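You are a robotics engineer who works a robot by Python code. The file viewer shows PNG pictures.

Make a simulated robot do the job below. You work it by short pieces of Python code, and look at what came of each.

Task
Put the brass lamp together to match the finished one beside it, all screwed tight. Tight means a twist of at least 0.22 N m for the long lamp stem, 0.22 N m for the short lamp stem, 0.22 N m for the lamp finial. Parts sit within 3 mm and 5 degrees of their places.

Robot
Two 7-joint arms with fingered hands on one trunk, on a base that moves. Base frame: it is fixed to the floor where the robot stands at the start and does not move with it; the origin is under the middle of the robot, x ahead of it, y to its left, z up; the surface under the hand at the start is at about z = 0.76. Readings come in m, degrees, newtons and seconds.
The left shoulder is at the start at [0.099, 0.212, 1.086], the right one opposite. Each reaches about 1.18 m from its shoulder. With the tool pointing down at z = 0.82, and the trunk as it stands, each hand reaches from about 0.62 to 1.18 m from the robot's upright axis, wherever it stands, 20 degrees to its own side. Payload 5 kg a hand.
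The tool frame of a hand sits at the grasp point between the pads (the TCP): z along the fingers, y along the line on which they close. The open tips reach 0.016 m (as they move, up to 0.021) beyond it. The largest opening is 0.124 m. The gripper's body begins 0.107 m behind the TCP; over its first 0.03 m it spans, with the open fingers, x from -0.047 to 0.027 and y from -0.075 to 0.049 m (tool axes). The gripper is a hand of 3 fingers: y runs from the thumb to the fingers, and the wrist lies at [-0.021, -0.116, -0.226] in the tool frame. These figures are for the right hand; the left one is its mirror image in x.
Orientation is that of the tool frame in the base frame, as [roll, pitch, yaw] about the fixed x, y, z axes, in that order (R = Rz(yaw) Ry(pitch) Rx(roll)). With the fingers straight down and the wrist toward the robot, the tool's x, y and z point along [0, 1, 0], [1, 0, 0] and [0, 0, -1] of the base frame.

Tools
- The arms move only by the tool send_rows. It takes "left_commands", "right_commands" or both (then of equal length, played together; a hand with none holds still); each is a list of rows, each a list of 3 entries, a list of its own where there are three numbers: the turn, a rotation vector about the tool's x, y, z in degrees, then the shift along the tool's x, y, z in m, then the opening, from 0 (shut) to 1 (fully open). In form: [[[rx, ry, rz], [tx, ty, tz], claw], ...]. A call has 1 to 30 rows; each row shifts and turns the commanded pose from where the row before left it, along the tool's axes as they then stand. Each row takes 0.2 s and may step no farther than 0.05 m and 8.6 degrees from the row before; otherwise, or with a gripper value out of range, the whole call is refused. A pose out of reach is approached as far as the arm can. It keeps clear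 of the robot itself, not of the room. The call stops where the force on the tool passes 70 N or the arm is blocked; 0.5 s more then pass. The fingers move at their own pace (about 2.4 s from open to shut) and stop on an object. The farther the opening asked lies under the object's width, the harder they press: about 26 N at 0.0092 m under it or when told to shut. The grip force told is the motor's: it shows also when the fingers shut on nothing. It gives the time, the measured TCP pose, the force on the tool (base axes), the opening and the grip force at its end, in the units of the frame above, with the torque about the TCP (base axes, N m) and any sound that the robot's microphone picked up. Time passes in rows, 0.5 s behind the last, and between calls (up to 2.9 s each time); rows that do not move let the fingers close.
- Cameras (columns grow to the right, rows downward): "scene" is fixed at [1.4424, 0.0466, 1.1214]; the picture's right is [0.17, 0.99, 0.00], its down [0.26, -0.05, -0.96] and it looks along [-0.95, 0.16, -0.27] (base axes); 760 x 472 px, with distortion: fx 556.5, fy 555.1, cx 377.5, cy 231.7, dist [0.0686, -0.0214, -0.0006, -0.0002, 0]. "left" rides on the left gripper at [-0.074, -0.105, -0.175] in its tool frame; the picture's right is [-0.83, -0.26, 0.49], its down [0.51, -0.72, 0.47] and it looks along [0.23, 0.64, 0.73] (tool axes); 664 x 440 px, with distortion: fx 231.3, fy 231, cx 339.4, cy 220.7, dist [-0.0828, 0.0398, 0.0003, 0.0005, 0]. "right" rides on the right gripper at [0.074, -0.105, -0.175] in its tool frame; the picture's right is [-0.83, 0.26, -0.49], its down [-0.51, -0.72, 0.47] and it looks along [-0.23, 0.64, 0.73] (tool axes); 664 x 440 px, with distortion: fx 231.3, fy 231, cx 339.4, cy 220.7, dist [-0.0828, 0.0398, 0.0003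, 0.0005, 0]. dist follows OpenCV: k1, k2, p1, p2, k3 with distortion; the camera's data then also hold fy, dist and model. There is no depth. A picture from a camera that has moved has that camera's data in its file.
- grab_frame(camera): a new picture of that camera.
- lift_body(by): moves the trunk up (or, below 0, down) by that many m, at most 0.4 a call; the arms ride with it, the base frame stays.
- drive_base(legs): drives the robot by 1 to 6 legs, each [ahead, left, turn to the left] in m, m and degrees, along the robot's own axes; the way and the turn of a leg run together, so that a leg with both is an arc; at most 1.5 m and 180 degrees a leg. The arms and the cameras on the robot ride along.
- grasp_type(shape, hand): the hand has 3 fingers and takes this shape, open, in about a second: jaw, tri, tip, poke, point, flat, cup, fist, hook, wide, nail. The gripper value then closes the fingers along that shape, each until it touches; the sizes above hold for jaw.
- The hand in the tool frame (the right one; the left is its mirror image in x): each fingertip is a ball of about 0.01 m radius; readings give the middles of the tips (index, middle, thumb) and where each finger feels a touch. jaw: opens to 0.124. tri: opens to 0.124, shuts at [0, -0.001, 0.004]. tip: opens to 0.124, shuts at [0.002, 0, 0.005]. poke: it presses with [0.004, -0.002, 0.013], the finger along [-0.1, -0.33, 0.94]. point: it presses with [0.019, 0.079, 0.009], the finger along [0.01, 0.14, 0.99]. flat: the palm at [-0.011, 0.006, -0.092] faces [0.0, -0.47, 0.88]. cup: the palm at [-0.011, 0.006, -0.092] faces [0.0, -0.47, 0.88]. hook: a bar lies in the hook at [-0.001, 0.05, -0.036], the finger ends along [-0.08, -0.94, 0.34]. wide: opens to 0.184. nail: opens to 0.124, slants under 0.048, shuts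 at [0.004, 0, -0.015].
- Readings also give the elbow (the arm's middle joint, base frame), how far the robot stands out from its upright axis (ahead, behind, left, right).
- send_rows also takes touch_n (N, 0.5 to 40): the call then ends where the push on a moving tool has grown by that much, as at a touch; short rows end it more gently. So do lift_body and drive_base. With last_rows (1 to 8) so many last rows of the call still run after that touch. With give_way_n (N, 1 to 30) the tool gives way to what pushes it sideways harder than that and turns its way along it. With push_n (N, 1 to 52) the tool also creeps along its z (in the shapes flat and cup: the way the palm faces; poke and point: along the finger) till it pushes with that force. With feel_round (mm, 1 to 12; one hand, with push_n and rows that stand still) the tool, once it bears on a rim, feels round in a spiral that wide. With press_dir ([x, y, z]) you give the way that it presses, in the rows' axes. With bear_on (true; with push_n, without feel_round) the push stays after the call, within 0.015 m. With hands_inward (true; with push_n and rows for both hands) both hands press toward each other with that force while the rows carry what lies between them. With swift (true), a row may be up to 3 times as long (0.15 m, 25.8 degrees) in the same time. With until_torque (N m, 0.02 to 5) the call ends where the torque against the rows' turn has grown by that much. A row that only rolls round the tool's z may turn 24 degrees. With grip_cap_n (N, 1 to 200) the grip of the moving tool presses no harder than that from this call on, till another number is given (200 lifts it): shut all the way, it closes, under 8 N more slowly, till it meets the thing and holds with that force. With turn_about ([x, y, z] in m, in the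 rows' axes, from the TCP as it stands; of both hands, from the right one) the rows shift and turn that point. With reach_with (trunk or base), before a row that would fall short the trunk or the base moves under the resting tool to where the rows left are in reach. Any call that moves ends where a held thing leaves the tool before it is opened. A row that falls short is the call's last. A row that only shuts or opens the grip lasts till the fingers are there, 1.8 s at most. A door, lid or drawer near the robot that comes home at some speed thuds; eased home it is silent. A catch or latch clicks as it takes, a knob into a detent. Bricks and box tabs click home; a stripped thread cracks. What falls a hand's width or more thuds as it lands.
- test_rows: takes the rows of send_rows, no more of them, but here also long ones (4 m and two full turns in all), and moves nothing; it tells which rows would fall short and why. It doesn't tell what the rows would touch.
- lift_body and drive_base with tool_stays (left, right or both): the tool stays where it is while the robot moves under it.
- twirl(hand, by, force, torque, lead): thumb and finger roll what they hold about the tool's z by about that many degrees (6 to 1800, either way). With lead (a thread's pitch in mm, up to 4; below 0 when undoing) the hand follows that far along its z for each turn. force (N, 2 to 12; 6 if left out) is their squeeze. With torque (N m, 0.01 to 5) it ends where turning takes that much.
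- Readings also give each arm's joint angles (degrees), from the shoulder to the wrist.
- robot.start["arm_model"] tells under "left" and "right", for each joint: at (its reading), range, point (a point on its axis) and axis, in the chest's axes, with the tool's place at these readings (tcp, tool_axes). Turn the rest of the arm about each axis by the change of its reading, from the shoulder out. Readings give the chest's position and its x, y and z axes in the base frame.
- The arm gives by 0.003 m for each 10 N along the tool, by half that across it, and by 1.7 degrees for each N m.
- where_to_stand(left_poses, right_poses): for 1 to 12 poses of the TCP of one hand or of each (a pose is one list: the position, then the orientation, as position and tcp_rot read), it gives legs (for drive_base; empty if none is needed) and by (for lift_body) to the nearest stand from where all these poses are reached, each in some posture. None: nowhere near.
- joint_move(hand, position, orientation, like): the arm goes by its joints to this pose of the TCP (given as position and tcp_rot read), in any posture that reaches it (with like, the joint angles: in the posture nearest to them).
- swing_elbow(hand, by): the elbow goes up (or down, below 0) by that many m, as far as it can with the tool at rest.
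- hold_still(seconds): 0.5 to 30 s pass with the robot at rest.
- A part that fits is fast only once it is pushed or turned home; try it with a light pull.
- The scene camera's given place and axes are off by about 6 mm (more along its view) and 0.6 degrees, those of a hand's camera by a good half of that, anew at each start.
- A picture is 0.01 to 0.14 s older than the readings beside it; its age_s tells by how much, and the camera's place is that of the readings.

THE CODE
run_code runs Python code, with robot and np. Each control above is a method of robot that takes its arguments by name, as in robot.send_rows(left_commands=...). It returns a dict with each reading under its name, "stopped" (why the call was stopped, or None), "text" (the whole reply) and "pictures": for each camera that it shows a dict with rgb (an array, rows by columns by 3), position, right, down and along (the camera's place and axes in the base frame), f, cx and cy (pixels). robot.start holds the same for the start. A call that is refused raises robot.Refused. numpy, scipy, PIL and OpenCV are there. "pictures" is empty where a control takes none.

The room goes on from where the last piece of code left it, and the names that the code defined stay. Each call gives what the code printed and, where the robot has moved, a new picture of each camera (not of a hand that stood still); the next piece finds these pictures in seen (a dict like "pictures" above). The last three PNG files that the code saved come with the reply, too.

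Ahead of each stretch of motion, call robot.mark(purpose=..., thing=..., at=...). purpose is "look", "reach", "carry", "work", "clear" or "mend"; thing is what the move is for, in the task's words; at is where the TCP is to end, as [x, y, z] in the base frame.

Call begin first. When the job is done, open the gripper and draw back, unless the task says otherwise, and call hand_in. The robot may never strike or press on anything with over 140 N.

Request:
begin()

```text
The code runs in /workdir/runs/start0.
time_s: 0.0
left_position: [0.4718, 0.551, 1.0487]
left_tcp_rot: [-180.0, 0.1, 90.1]
left_contact_force: [0.2, -1.6, 0.1]
left_wrist_torque: [-0.02, 0.01, 0.02]
left_finger_gap: 0.1235
left_gripper_force: 0.1
left_shape: jaw
left_fingertips: [[-0.0091, 0.0704, 0.0046], [0.0158, 0.0716, 0.0055], [-0.0001, -0.0718, 0.0017]]
left_joint angles: [22.1, 68.5, 60.5, 126.2, 83.5, -103.7, 17.6]
left_elbow: [0.0805, 0.6672, 0.9426]
right_position: [0.6924, 0.0665, 1.0952]
right_tcp_rot: [179.9, 0.0, 90.0]
right_contact_force: [0.0, 0.7, 0.2]
right_wrist_torque: [0.01, 0.0, 0.01]
right_finger_gap: 0.1237
right_gripper_force: 0.0
right_shape: jaw
right_fingertips: [[0.0097, 0.0702, 0.004], [-0.016, 0.0717, 0.005], [0.0005, -0.0717, 0.0021]]
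right_joint angles: [133.6, 22.8, -68.4, 109.7, -113.3, 106.7, -101.8]
right_elbow: [0.5453, -0.3681, 1.1566]
trunk travel left (down, up): [-0.275, 0.288]
robot x, y, heading: [0.0017, 0.0004, -0.2]
stands out: [0.786, 0.297, 0.749, 0.449]
chest position: [0.0835, -0.001, 1.0979]
chest axes: [[0.8074, 0.0, -0.59], [0.0, 1.0, 0.0], [0.59, 0.0, 0.8074]]
at 0 s; pictures: scene, right, left
```

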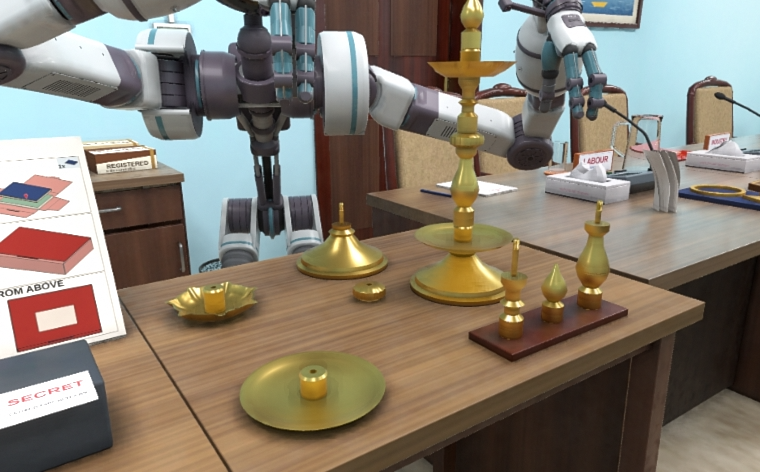

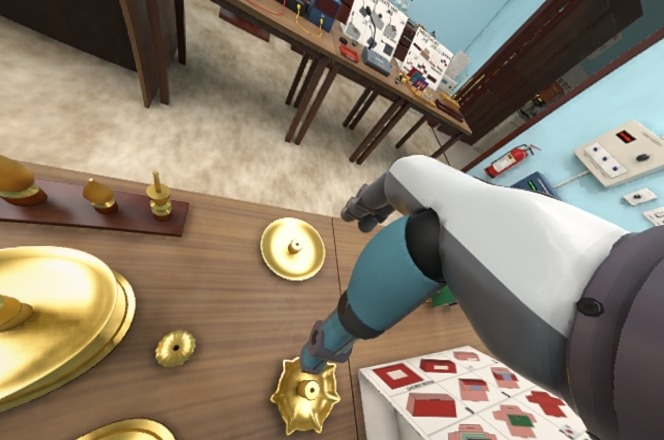

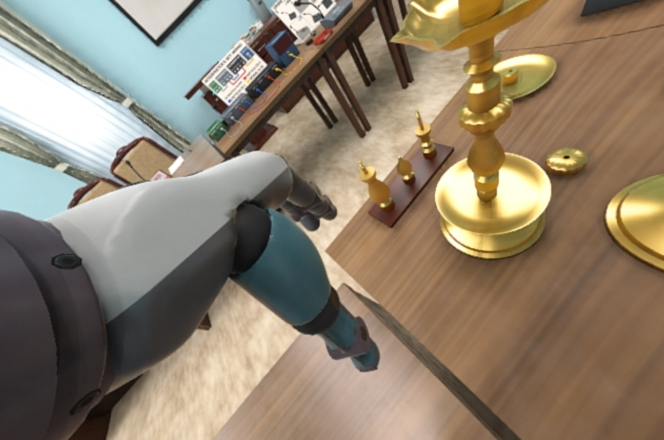

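```python
import cv2, pickle
from PIL import Image
S=robot.start
print(S.keys())
for k,v in S['pictures'].items():
    print(k,{a:(b if a!='rgb' else b.shape) for a,b in v.items()})
print(S['arm_model'])
def save(im,name,sc=1,box=None):
    if box is not None: im=im[box[1]:box[3],box[0]:box[2]]
    im=cv2.resize(im,None,fx=sc,fy=sc,interpolation=cv2.INTER_CUBIC)
    Image.fromarray(im).save(name)
sc=S['pictures']['scene']['rgb']
save(sc,'a.png',4,(390,0,650,370))
save(sc,'b.png',4,(150,180,420,440))
save(S['pictures']['left']['rgb'],'c.png',4,(340,0,664,280))
```

```text
dict_keys(['stopped', 'text', 'time_s', 'left_position', 'left_tcp_rot', 'left_contact_force', 'left_wrist_torque', 'left_finger_gap', 'left_gripper_force', 'left_shape', 'left_fingertips', 'left_joint angles', 'left_elbow', 'right_position', 'right_tcp_rot', 'right_contact_force', 'right_wrist_torque', 'right_finger_gap', 'right_gripper_force', 'right_shape', 'right_fingertips', 'right_joint angles', 'right_elbow', 'trunk travel left (down, up)', 'robot x, y, heading', 'stands out', 'chest position', 'chest axes', 'pictures', 'arm_model'])
scene {'position': array([1.4424, 0.0466, 1.1214]), 'right': array([0.171 , 0.9853, 0.    ]), 'down': array([ 0.2631, -0.0456, -0.9637]), 'along': array([-0.9495,  0.1648, -0.267 ]), 'f': 556.5, 'cx': 377.5, 'cy': 231.7, 'fy': 555.1, 'dist': array([ 0.0686, -0.0214, -0.0006, -0.0002,  0.    ]), 'model': 'radial', 'age_s': 0.098, 'rgb': (472, 760, 3)}
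right {'position': array([0.5849, 0.1407, 1.2702]), 'right': array([ 0.2628, -0.8297,  0.4925]), 'down': array([-0.7207, -0.5081, -0.4715]), 'along': array([ 0.6414, -0.2311, -0.7316]), 'f': 231.3, 'cx': 339.4, 'cy': 220.7, 'fy': 231.0, 'dist': array([-0.0828,  0.0398,  0.0003,  0.0005,  0.    ]), 'model': 'radial', 'age_s': 0.113, 'rgb': (440, 664, 3)}
left {'position': array([0.3656, 0.4784, 1.2244]), 'right': array([-0.2623, -0.8296, -0.4928]), 'down': array([-0.722 ,  0.5076, -0.4703]), 'along': array([ 0.6403,  0.2324, -0.7321]), 'f': 231.3, 'cx': 339.4, 'cy': 220.7, 'fy': 231.0, 'dist': array([-0.0828,  0.0398,  0.0003,  0.0005,  0.    ]), 'model': 'radial', 'age_s': 0.111, 'rgb': (440, 664, 3)}
{'left': {'at': [22.06, 68.53, 60.53, 126.24, 83.45, -103.73, 17.56], 'range': [[-66.0, 170.0], [-23.0, 147.0], [-147.0, 147.0], [2.0, 144.0], [-164.0, 164.0], [-115.0, 115.0], [-172.0, 172.0]], 'point': [[0.02, 0.1279, 0.0], [0.02, 0.2117, 0.0], [0.0397, 0.3453, -0.0487], [0.0912, 0.6684, -0.1287], [0.1042, 0.6607, 0.0163], [0.1165, 0.5726, 0.3032], [0.1692, 0.5726, 0.2872]], 'axis': [[0.0, -1.0, 0.0], [0.9268, 0.0, 0.3755], [-0.1374, -0.9306, 0.3392], [0.9788, -0.18, -0.0973], [-0.0411, 0.2932, -0.9552], [-0.0875, -0.9534, -0.2889], [-0.9571, 0.0001, 0.2896]], 'slides': [False, False, False, False, False, False, False], 'tcp': [0.3431, 0.5513, 0.1894], 'tool_axes': [[0.0002, 1.0, 0.0], [0.8073, -0.0001, 0.5901], [0.5901, -0.0001, -0.8073]]}, 'right': {'at': [133.65, 22.83, -68.45, 109.71, -113.35, 106.66, -101.77], 'range': [[-66.0, 170.0], [-23.0, 147.0], [-147.0, 147.0], [2.0, 144.0], [-164.0, 164.0], [-115.0, 115.0], [-172.0, 172.0]], 'point': [[0.02, -0.128, 0.0], [0.02, -0.2117, 0.0], [0.1157, -0.2674, 0.0913], [0.3393, -0.3665, 0.3228], [0.3312, -0.2367, 0.3887], [0.2658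, 0.0449, 0.4699], [0.3184, 0.0449, 0.4539]], 'axis': [[0.0, -1.0, 0.0], [0.6902, 0.0, -0.7236], [0.6669, -0.3879, 0.6362], [-0.7451, -0.3386, 0.5747], [-0.2178, 0.9379, 0.2701], [-0.2835, 0.204, -0.937], [0.9571, -0.0001, -0.2896]], 'slides': [False, False, False, False, False, False, False], 'tcp': [0.4923, 0.0662, 0.3561], 'tool_axes': [[0.0001, 1.0, 0.0], [0.8073, 0.0, 0.5901], [0.5901, 0.0, -0.8073]]}}
at 0 s; pictures: a.png, b.png, c.png
```

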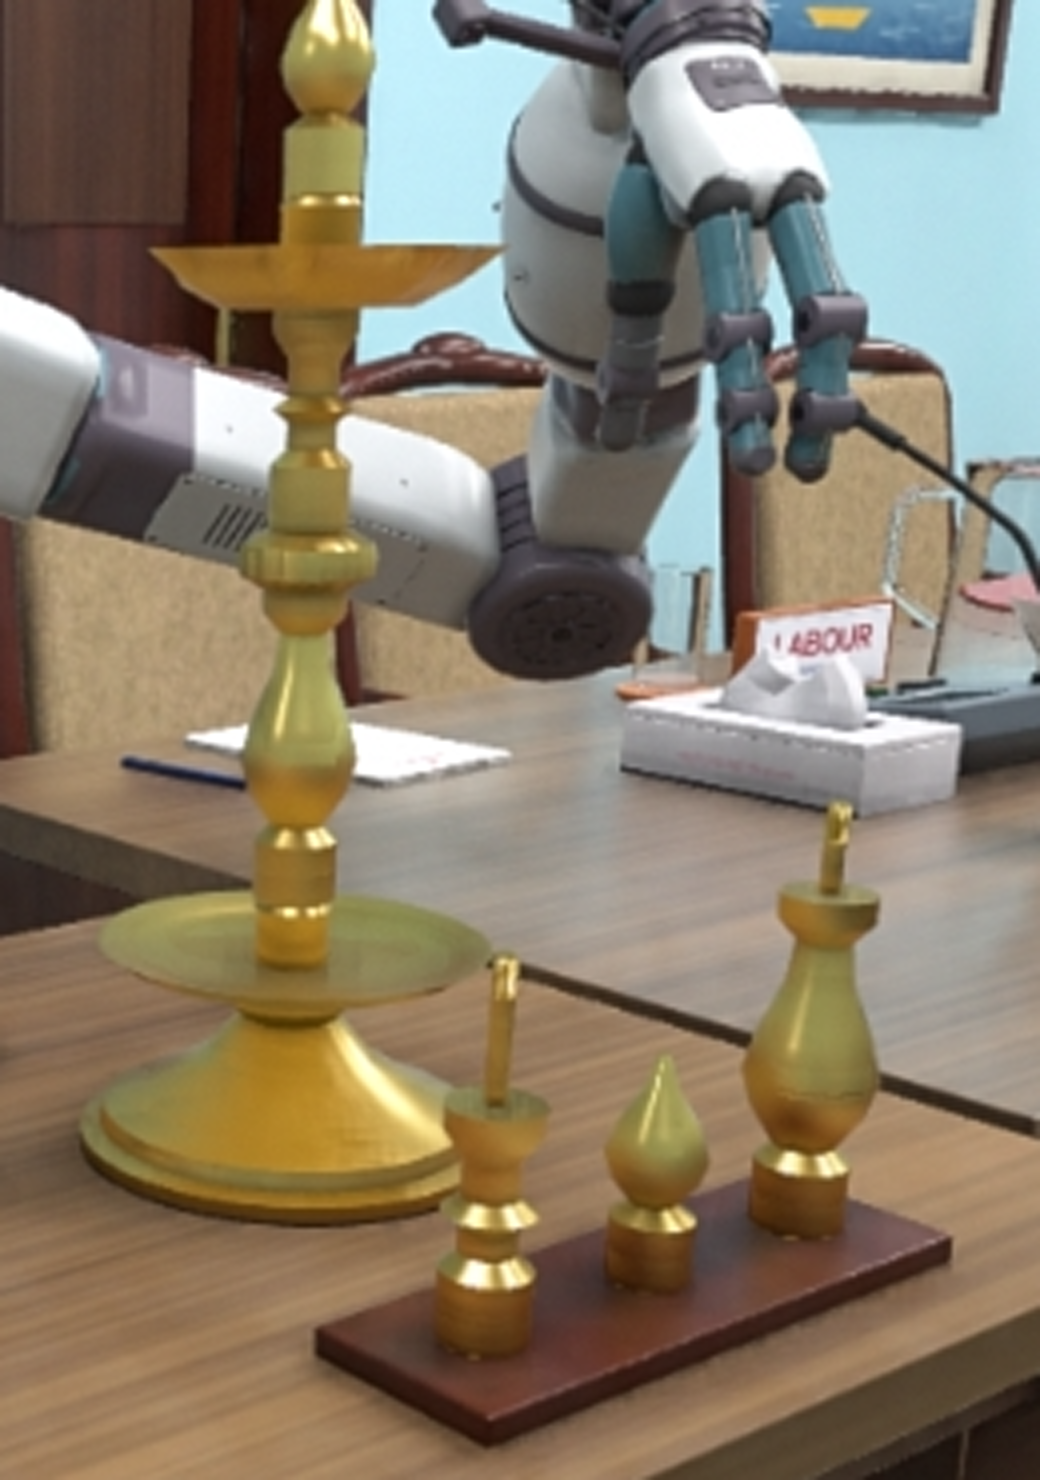

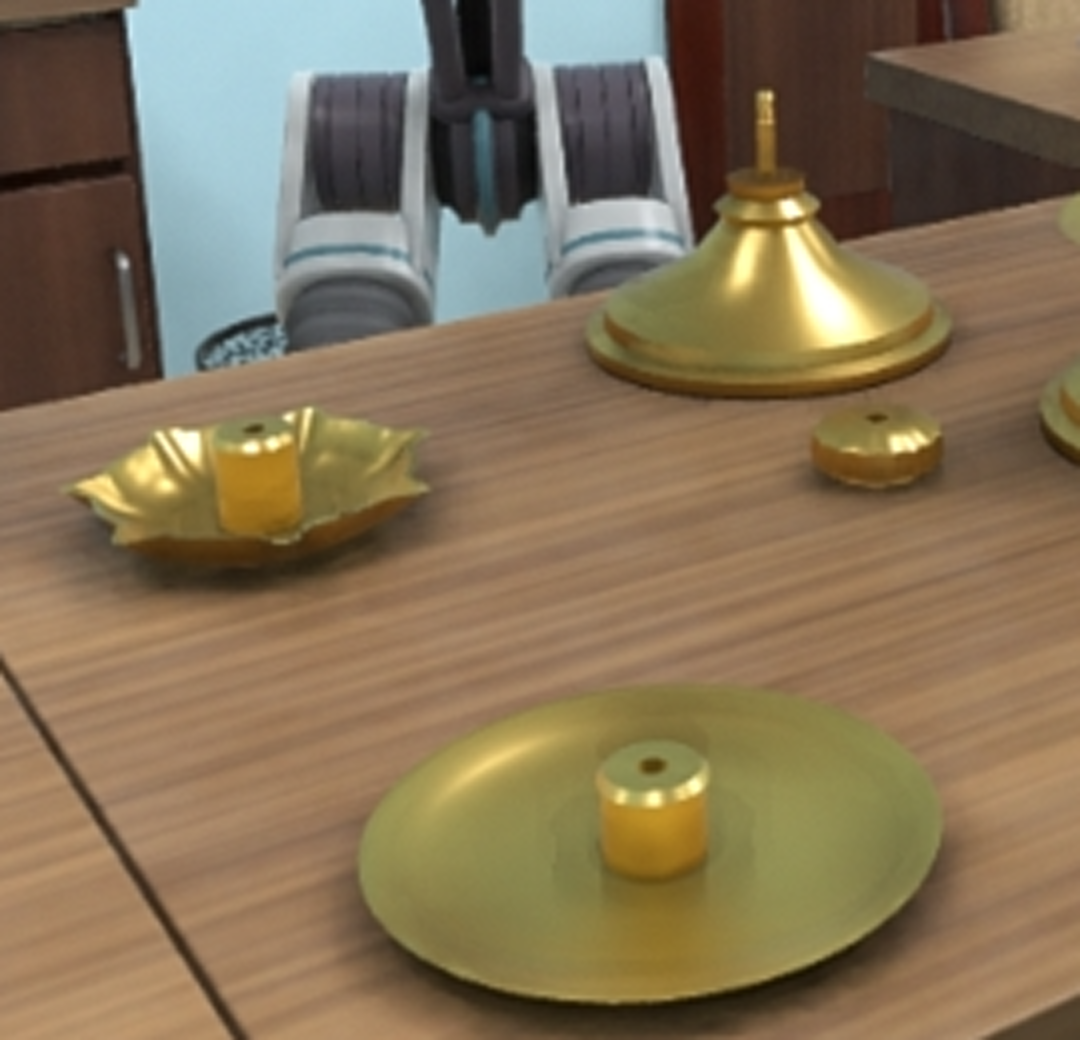

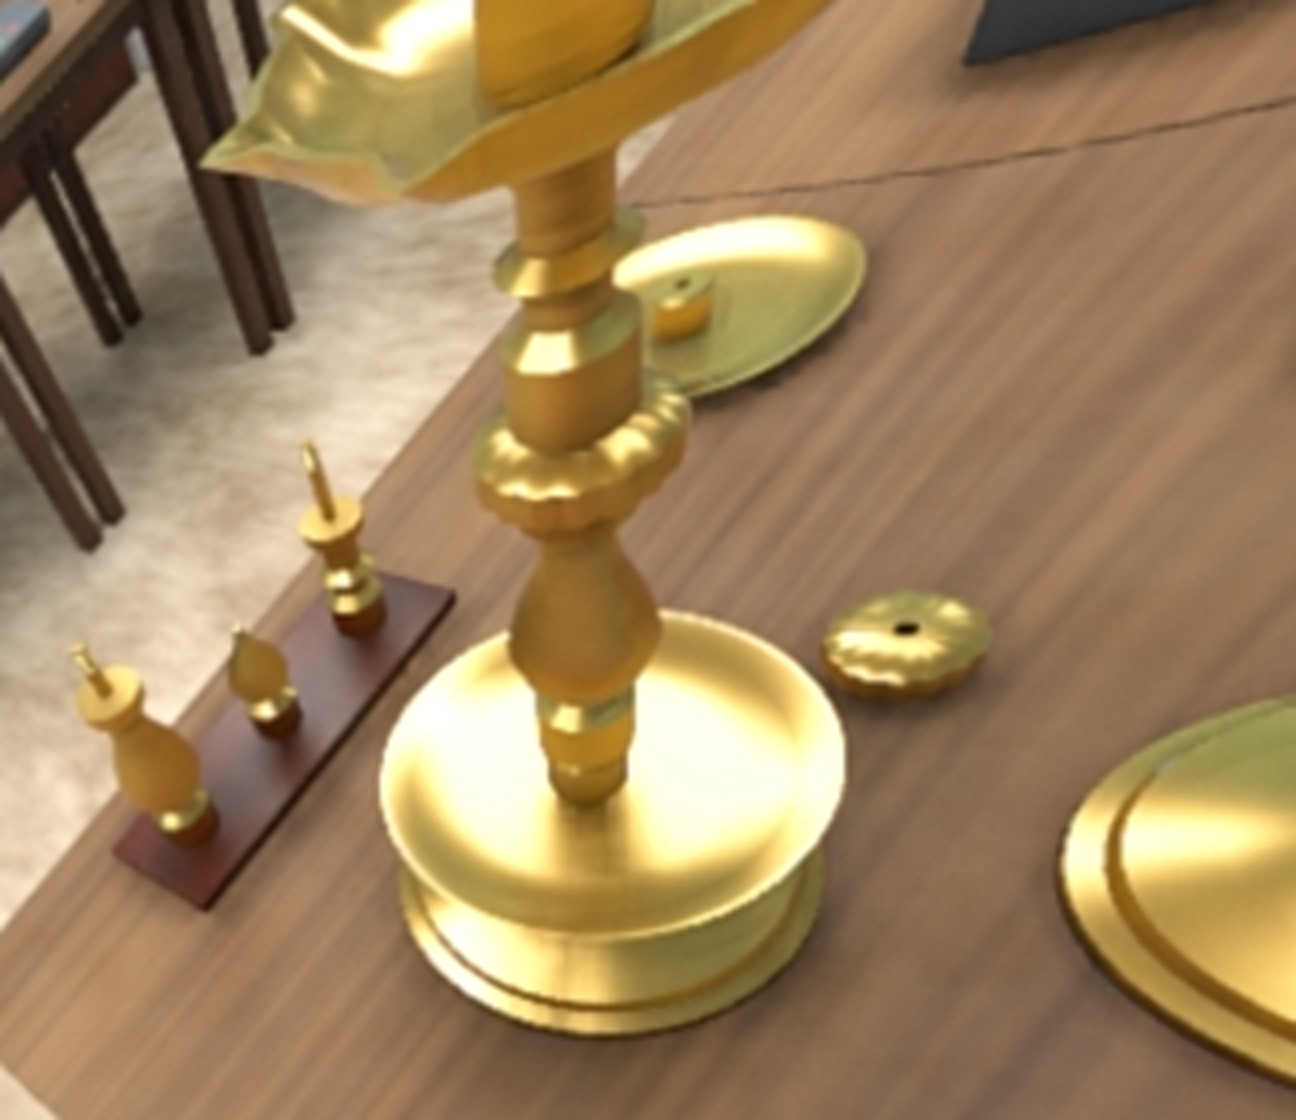

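```python
from scipy.spatial.transform import Rotation as Rot
from scipy.optimize import least_squares
def grab(c,n=6):
    fr=[]
    for i in range(n):
        r=robot.grab_frame(camera=c)
        p=r['pictures'][c]; fr.append(p['rgb'].astype(np.float32))
    p=dict(p); p['rgb']=np.clip(np.mean(fr,0)+.5,0,255).astype(np.uint8)
    return p
def Kof(p): return np.array([[p['f'],0,p['cx']],[0,p['fy'],p['cy']],[0,0,1.]])
def Rof(p):
    M=np.array([p['right'],p['down'],p['along']],float)
    U,_,Vt=np.linalg.svd(M); return U@Vt
def ray(p,uv):
    x=cv2.undistortPointsIter(np.array([[uv]],float),Kof(p),np.array(p['dist'],float),None,None,(3,100,1e-10))[0,0]
    d=Rof(p).T@np.array([x[0],x[1],1]); return np.array(p['position'],float),d/np.linalg.norm(d)
def proj(p,X):
    X=np.atleast_2d(np.array(X,float)); c=(X-p['position'])@Rof(p).T
    return cv2.projectPoints(c,np.zeros(3),np.zeros(3),Kof(p),np.array(p['dist'],float))[0][:,0]
def onz(p,uv,z):
    o,d=ray(p,uv); return o+d*(z-o[2])/d[2]
def tri(obs):
    A=np.zeros((3,3));b=np.zeros(3);R=[]
    for p,uv in obs:
        o,d=ray(p,uv);M=np.eye(3)-np.outer(d,d);A+=M;b+=M@o;R.append((o,M))
    X=np.linalg.solve(A,b)
    return X,[round(float(np.linalg.norm(M@(X-o))),4) for o,M in R]
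def crop(p,name,box,sc=6,step=10,pts=None,ret=False):
    im=p['rgb'][box[1]:box[3],box[0]:box[2]]
    im=cv2.resize(im,None,fx=sc,fy=sc,interpolation=cv2.INTER_CUBIC).copy()
    for u in range((box[0]//step+1)*step,box[2],step):
        x=int((u-box[0]+.5)*sc); cv2.line(im,(x,0),(x,10),(255,0,0),1); cv2.putText(im,str(u),(x-12,22),0,.4,(255,0,0),1)
    for v in range((box[1]//step+1)*step,box[3],step):
        y=int((v-box[1]+.5)*sc); cv2.line(im,(0,y),(10,y),(255,0,0),1); cv2.putText(im,str(v),(12,y+4),0,.4,(255,0,0),1)
    if pts is not None:
        for q in pts:
            cv2.circle(im,(int(round((q[0]-box[0]+.5)*sc-.5)),int(round((q[1]-box[1]+.5)*sc-.5))),1,(255,0,255),-1)
    if ret: return im
    Image.fromarray(im).save(name)
np.set_printoptions(precision=4,suppress=True,linewidth=160)
P0={c:grab(c) for c in ['scene','left','right']}
print(robot.grab_frame(camera='scene')['text'])
crop(P0['right'],'a.png',(0,140,220,440),5)
crop(P0['right'],'b.png',(230,200,370,440),6)
crop(P0['scene'],'c.png',(460,190,640,370),7)
```

```text
taken
at 0 s; pictures: a.png, b.png, c.png
```

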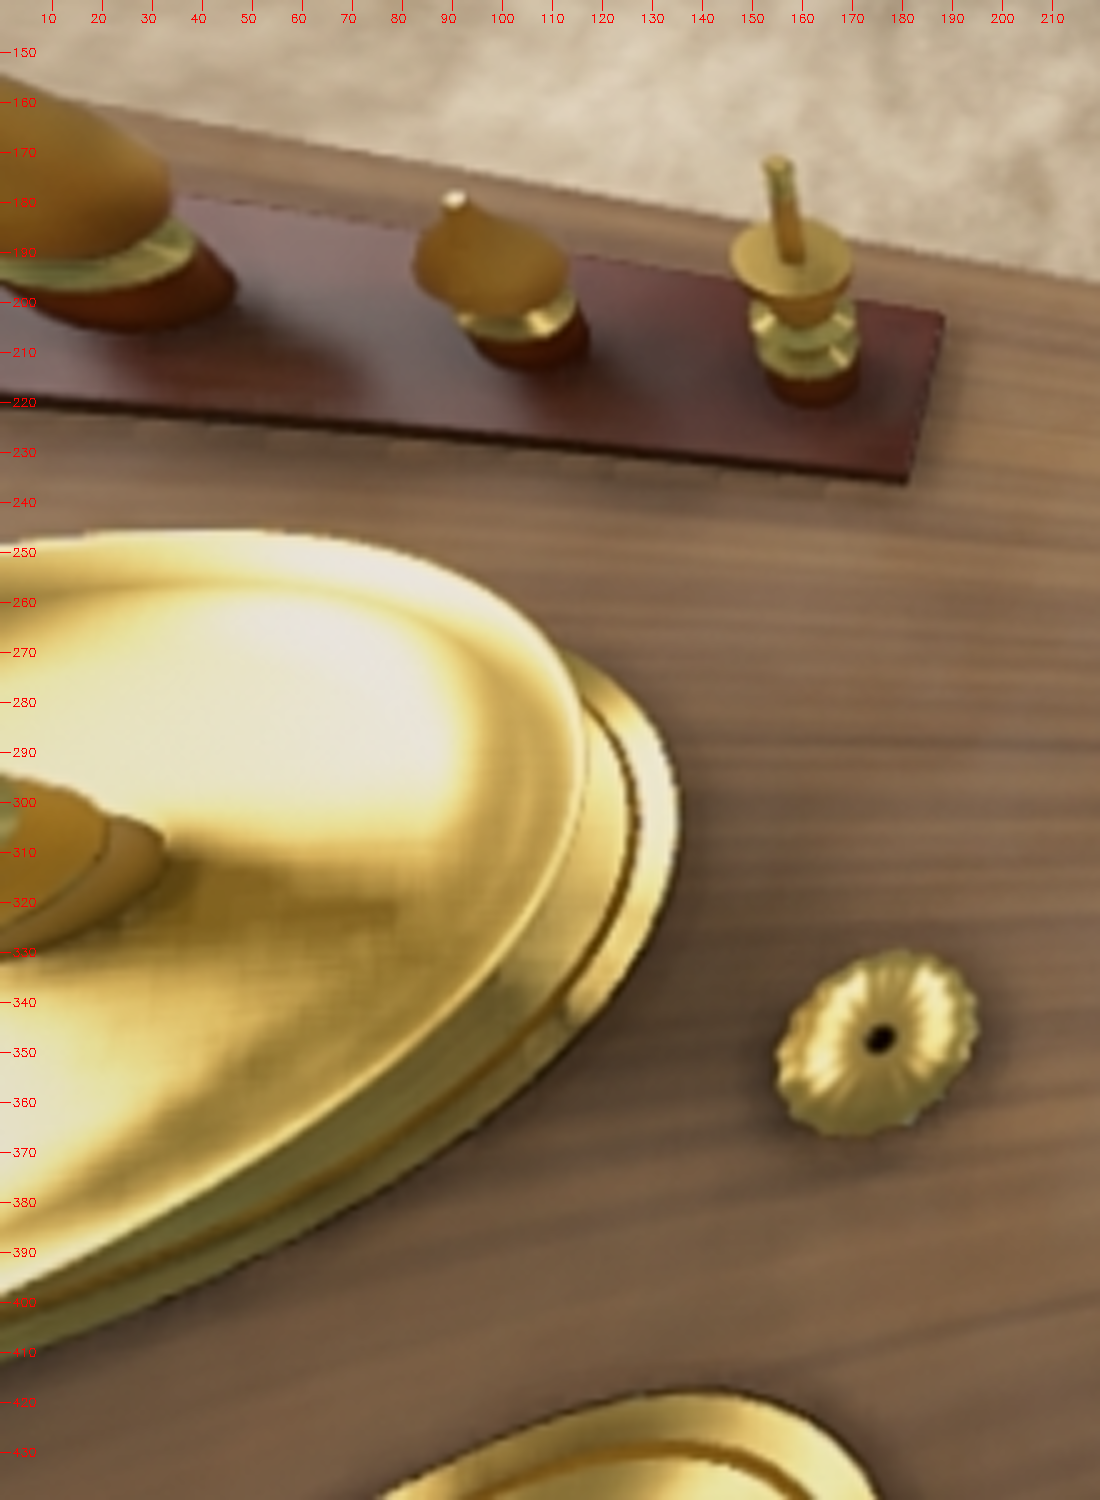

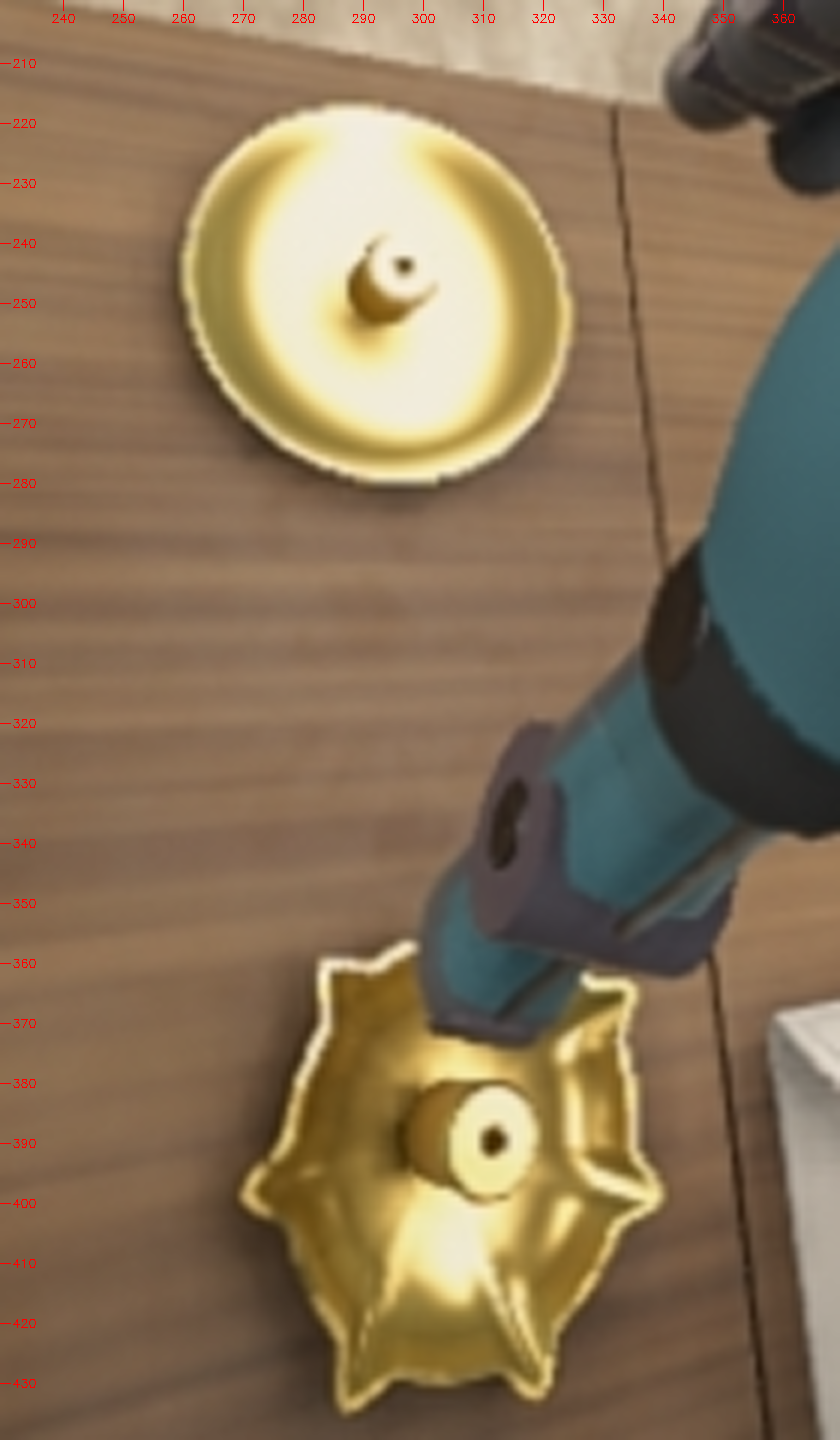

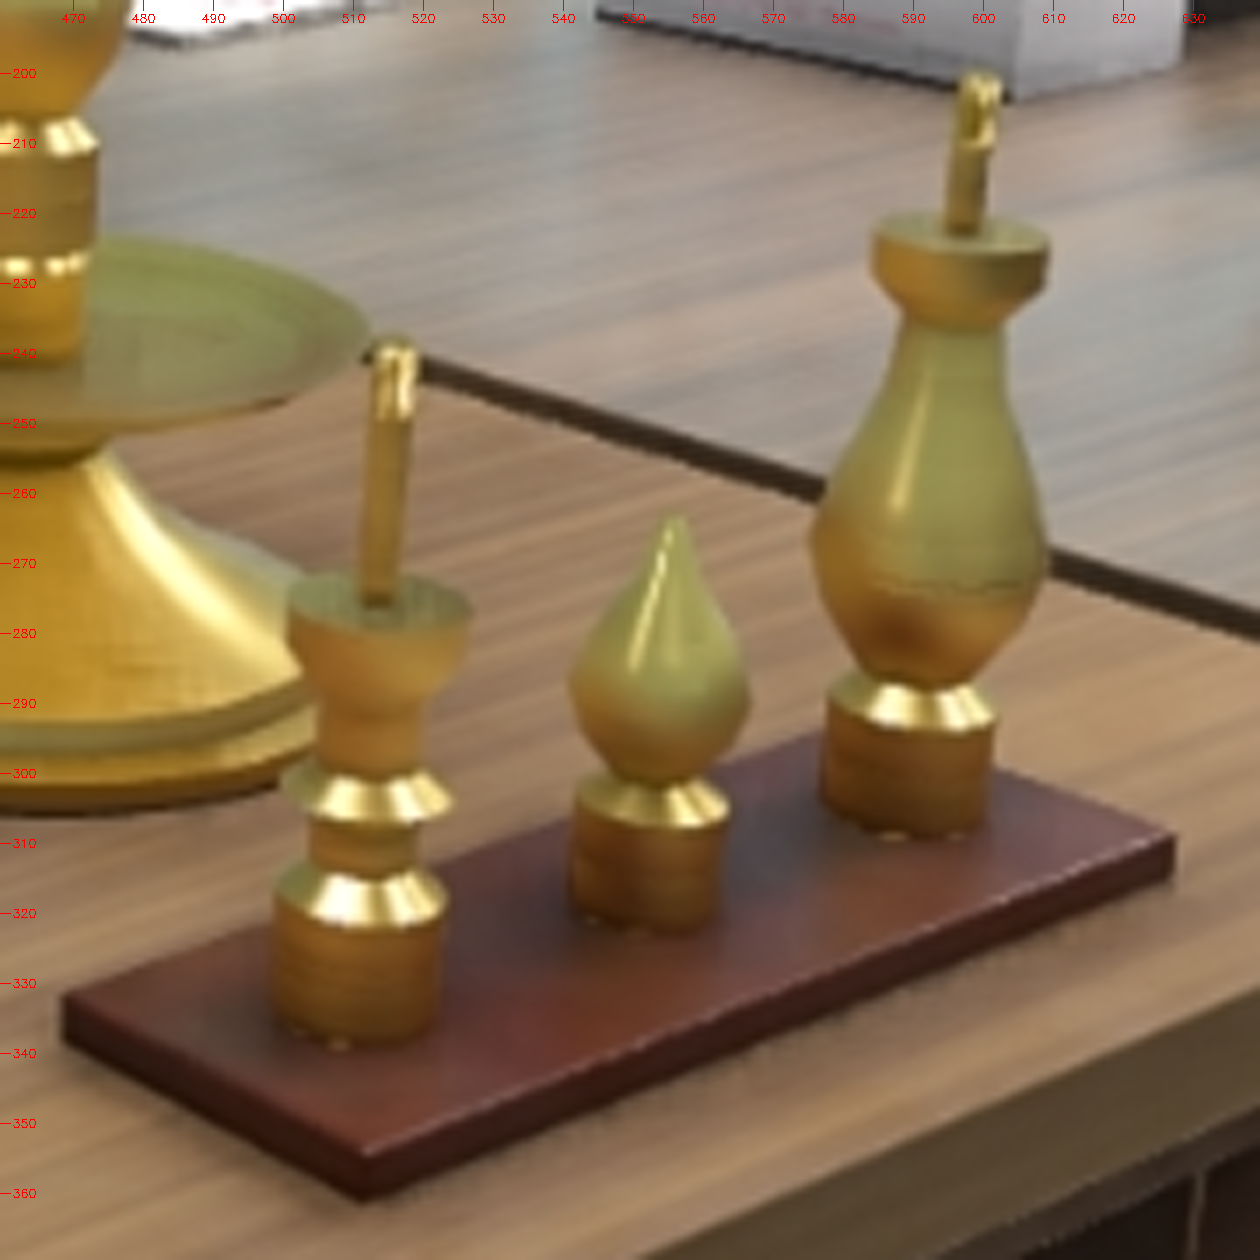

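```python
crop(P0['left'],'a.png',(350,100,470,240),9)
crop(P0['left'],'b.png',(480,40,664,280),6)
crop(P0['scene'],'c.png',(285,190,405,310),10)
```

```text
at 0 s; pictures: a.png, b.png, c.png
```

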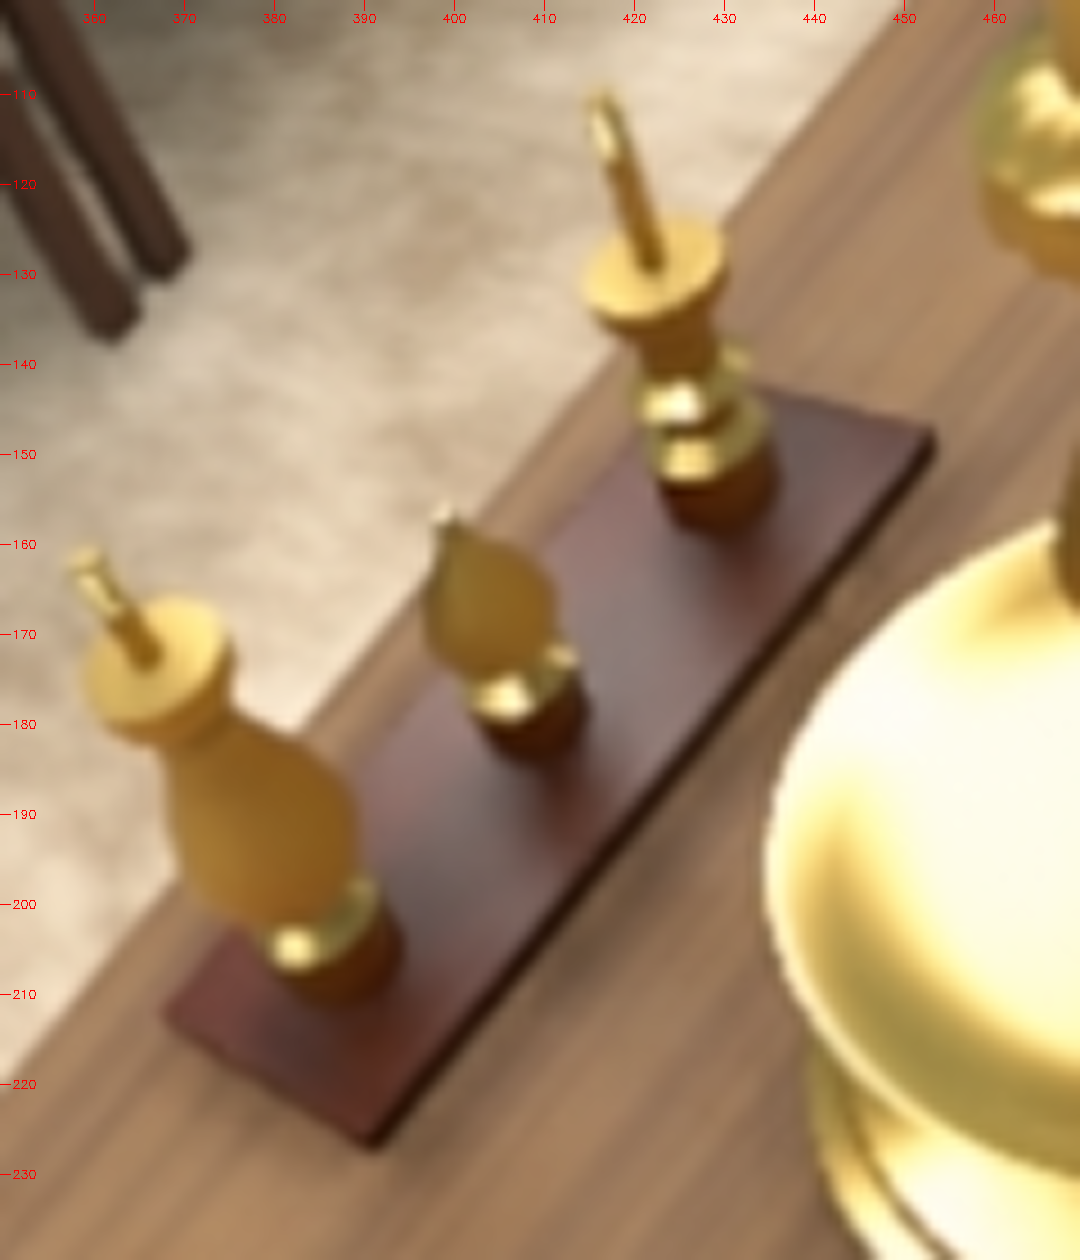

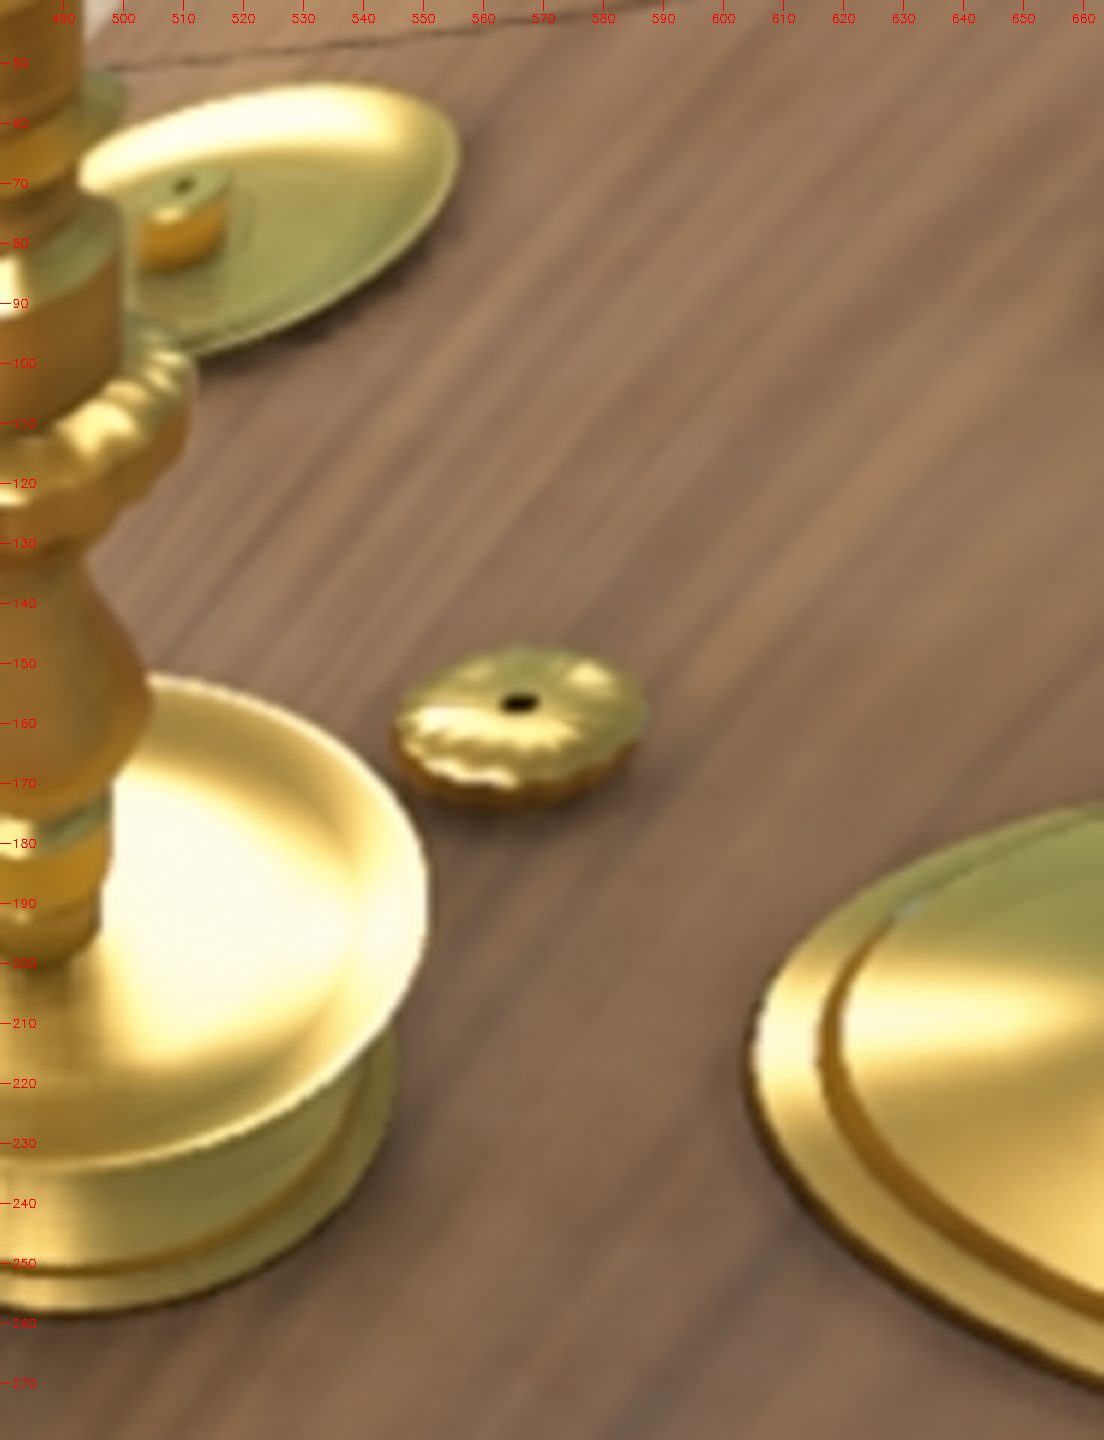

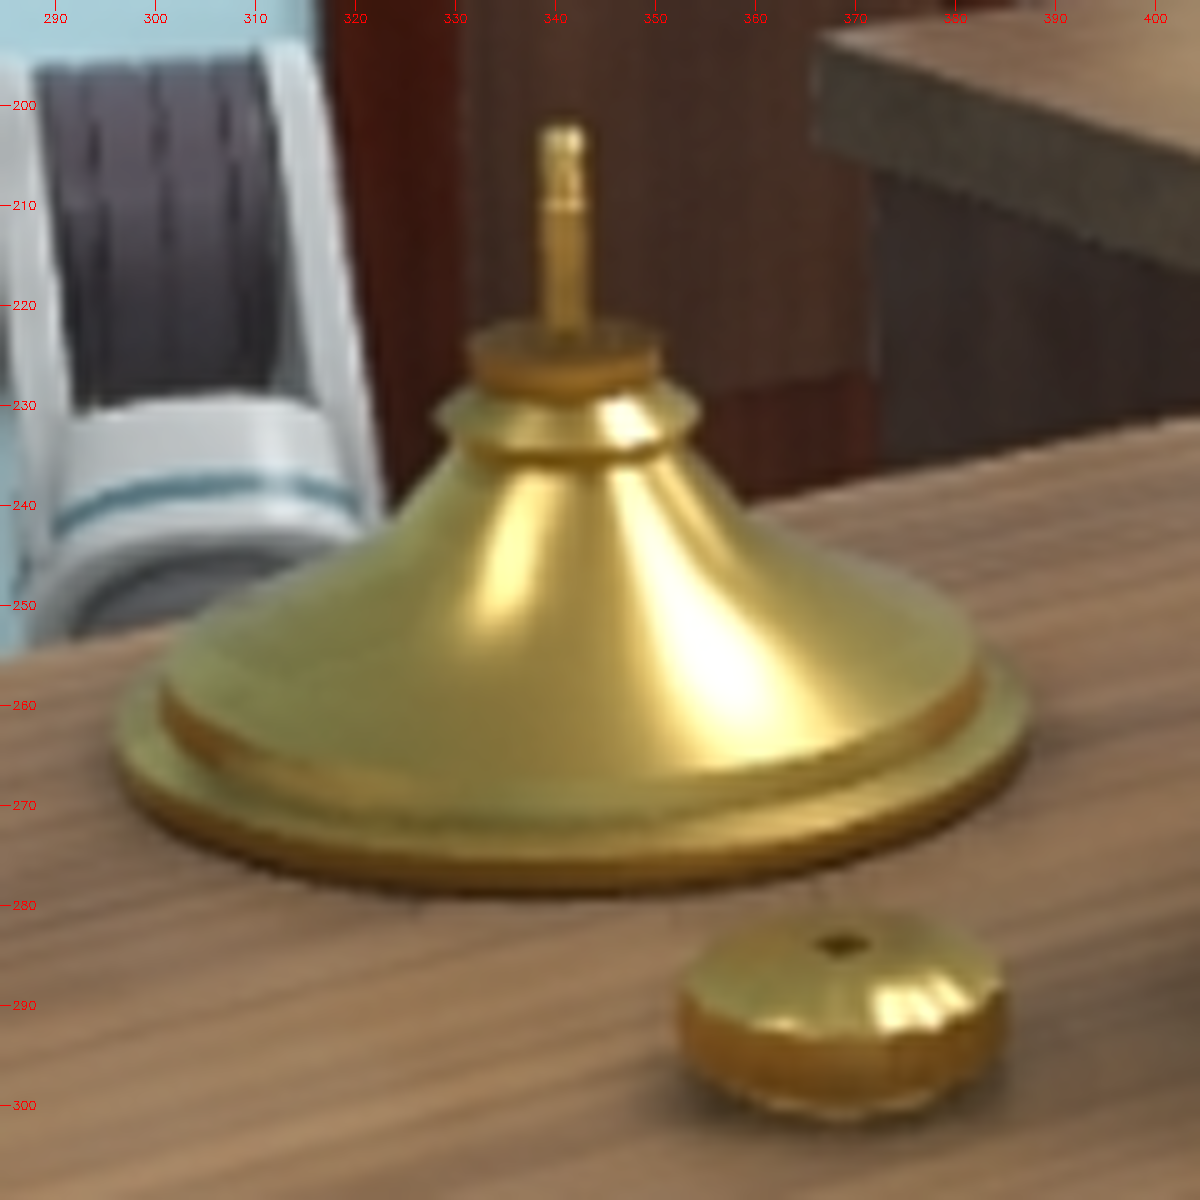

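```python
crop(P0['scene'],'a.png',(160,265,270,335),10)
crop(P0['scene'],'b.png',(230,340,395,440),7)
crop(P0['scene'],'c.png',(400,0,525,315),5)
```

```text
at 0 s; pictures: a.png, b.png, c.png
```

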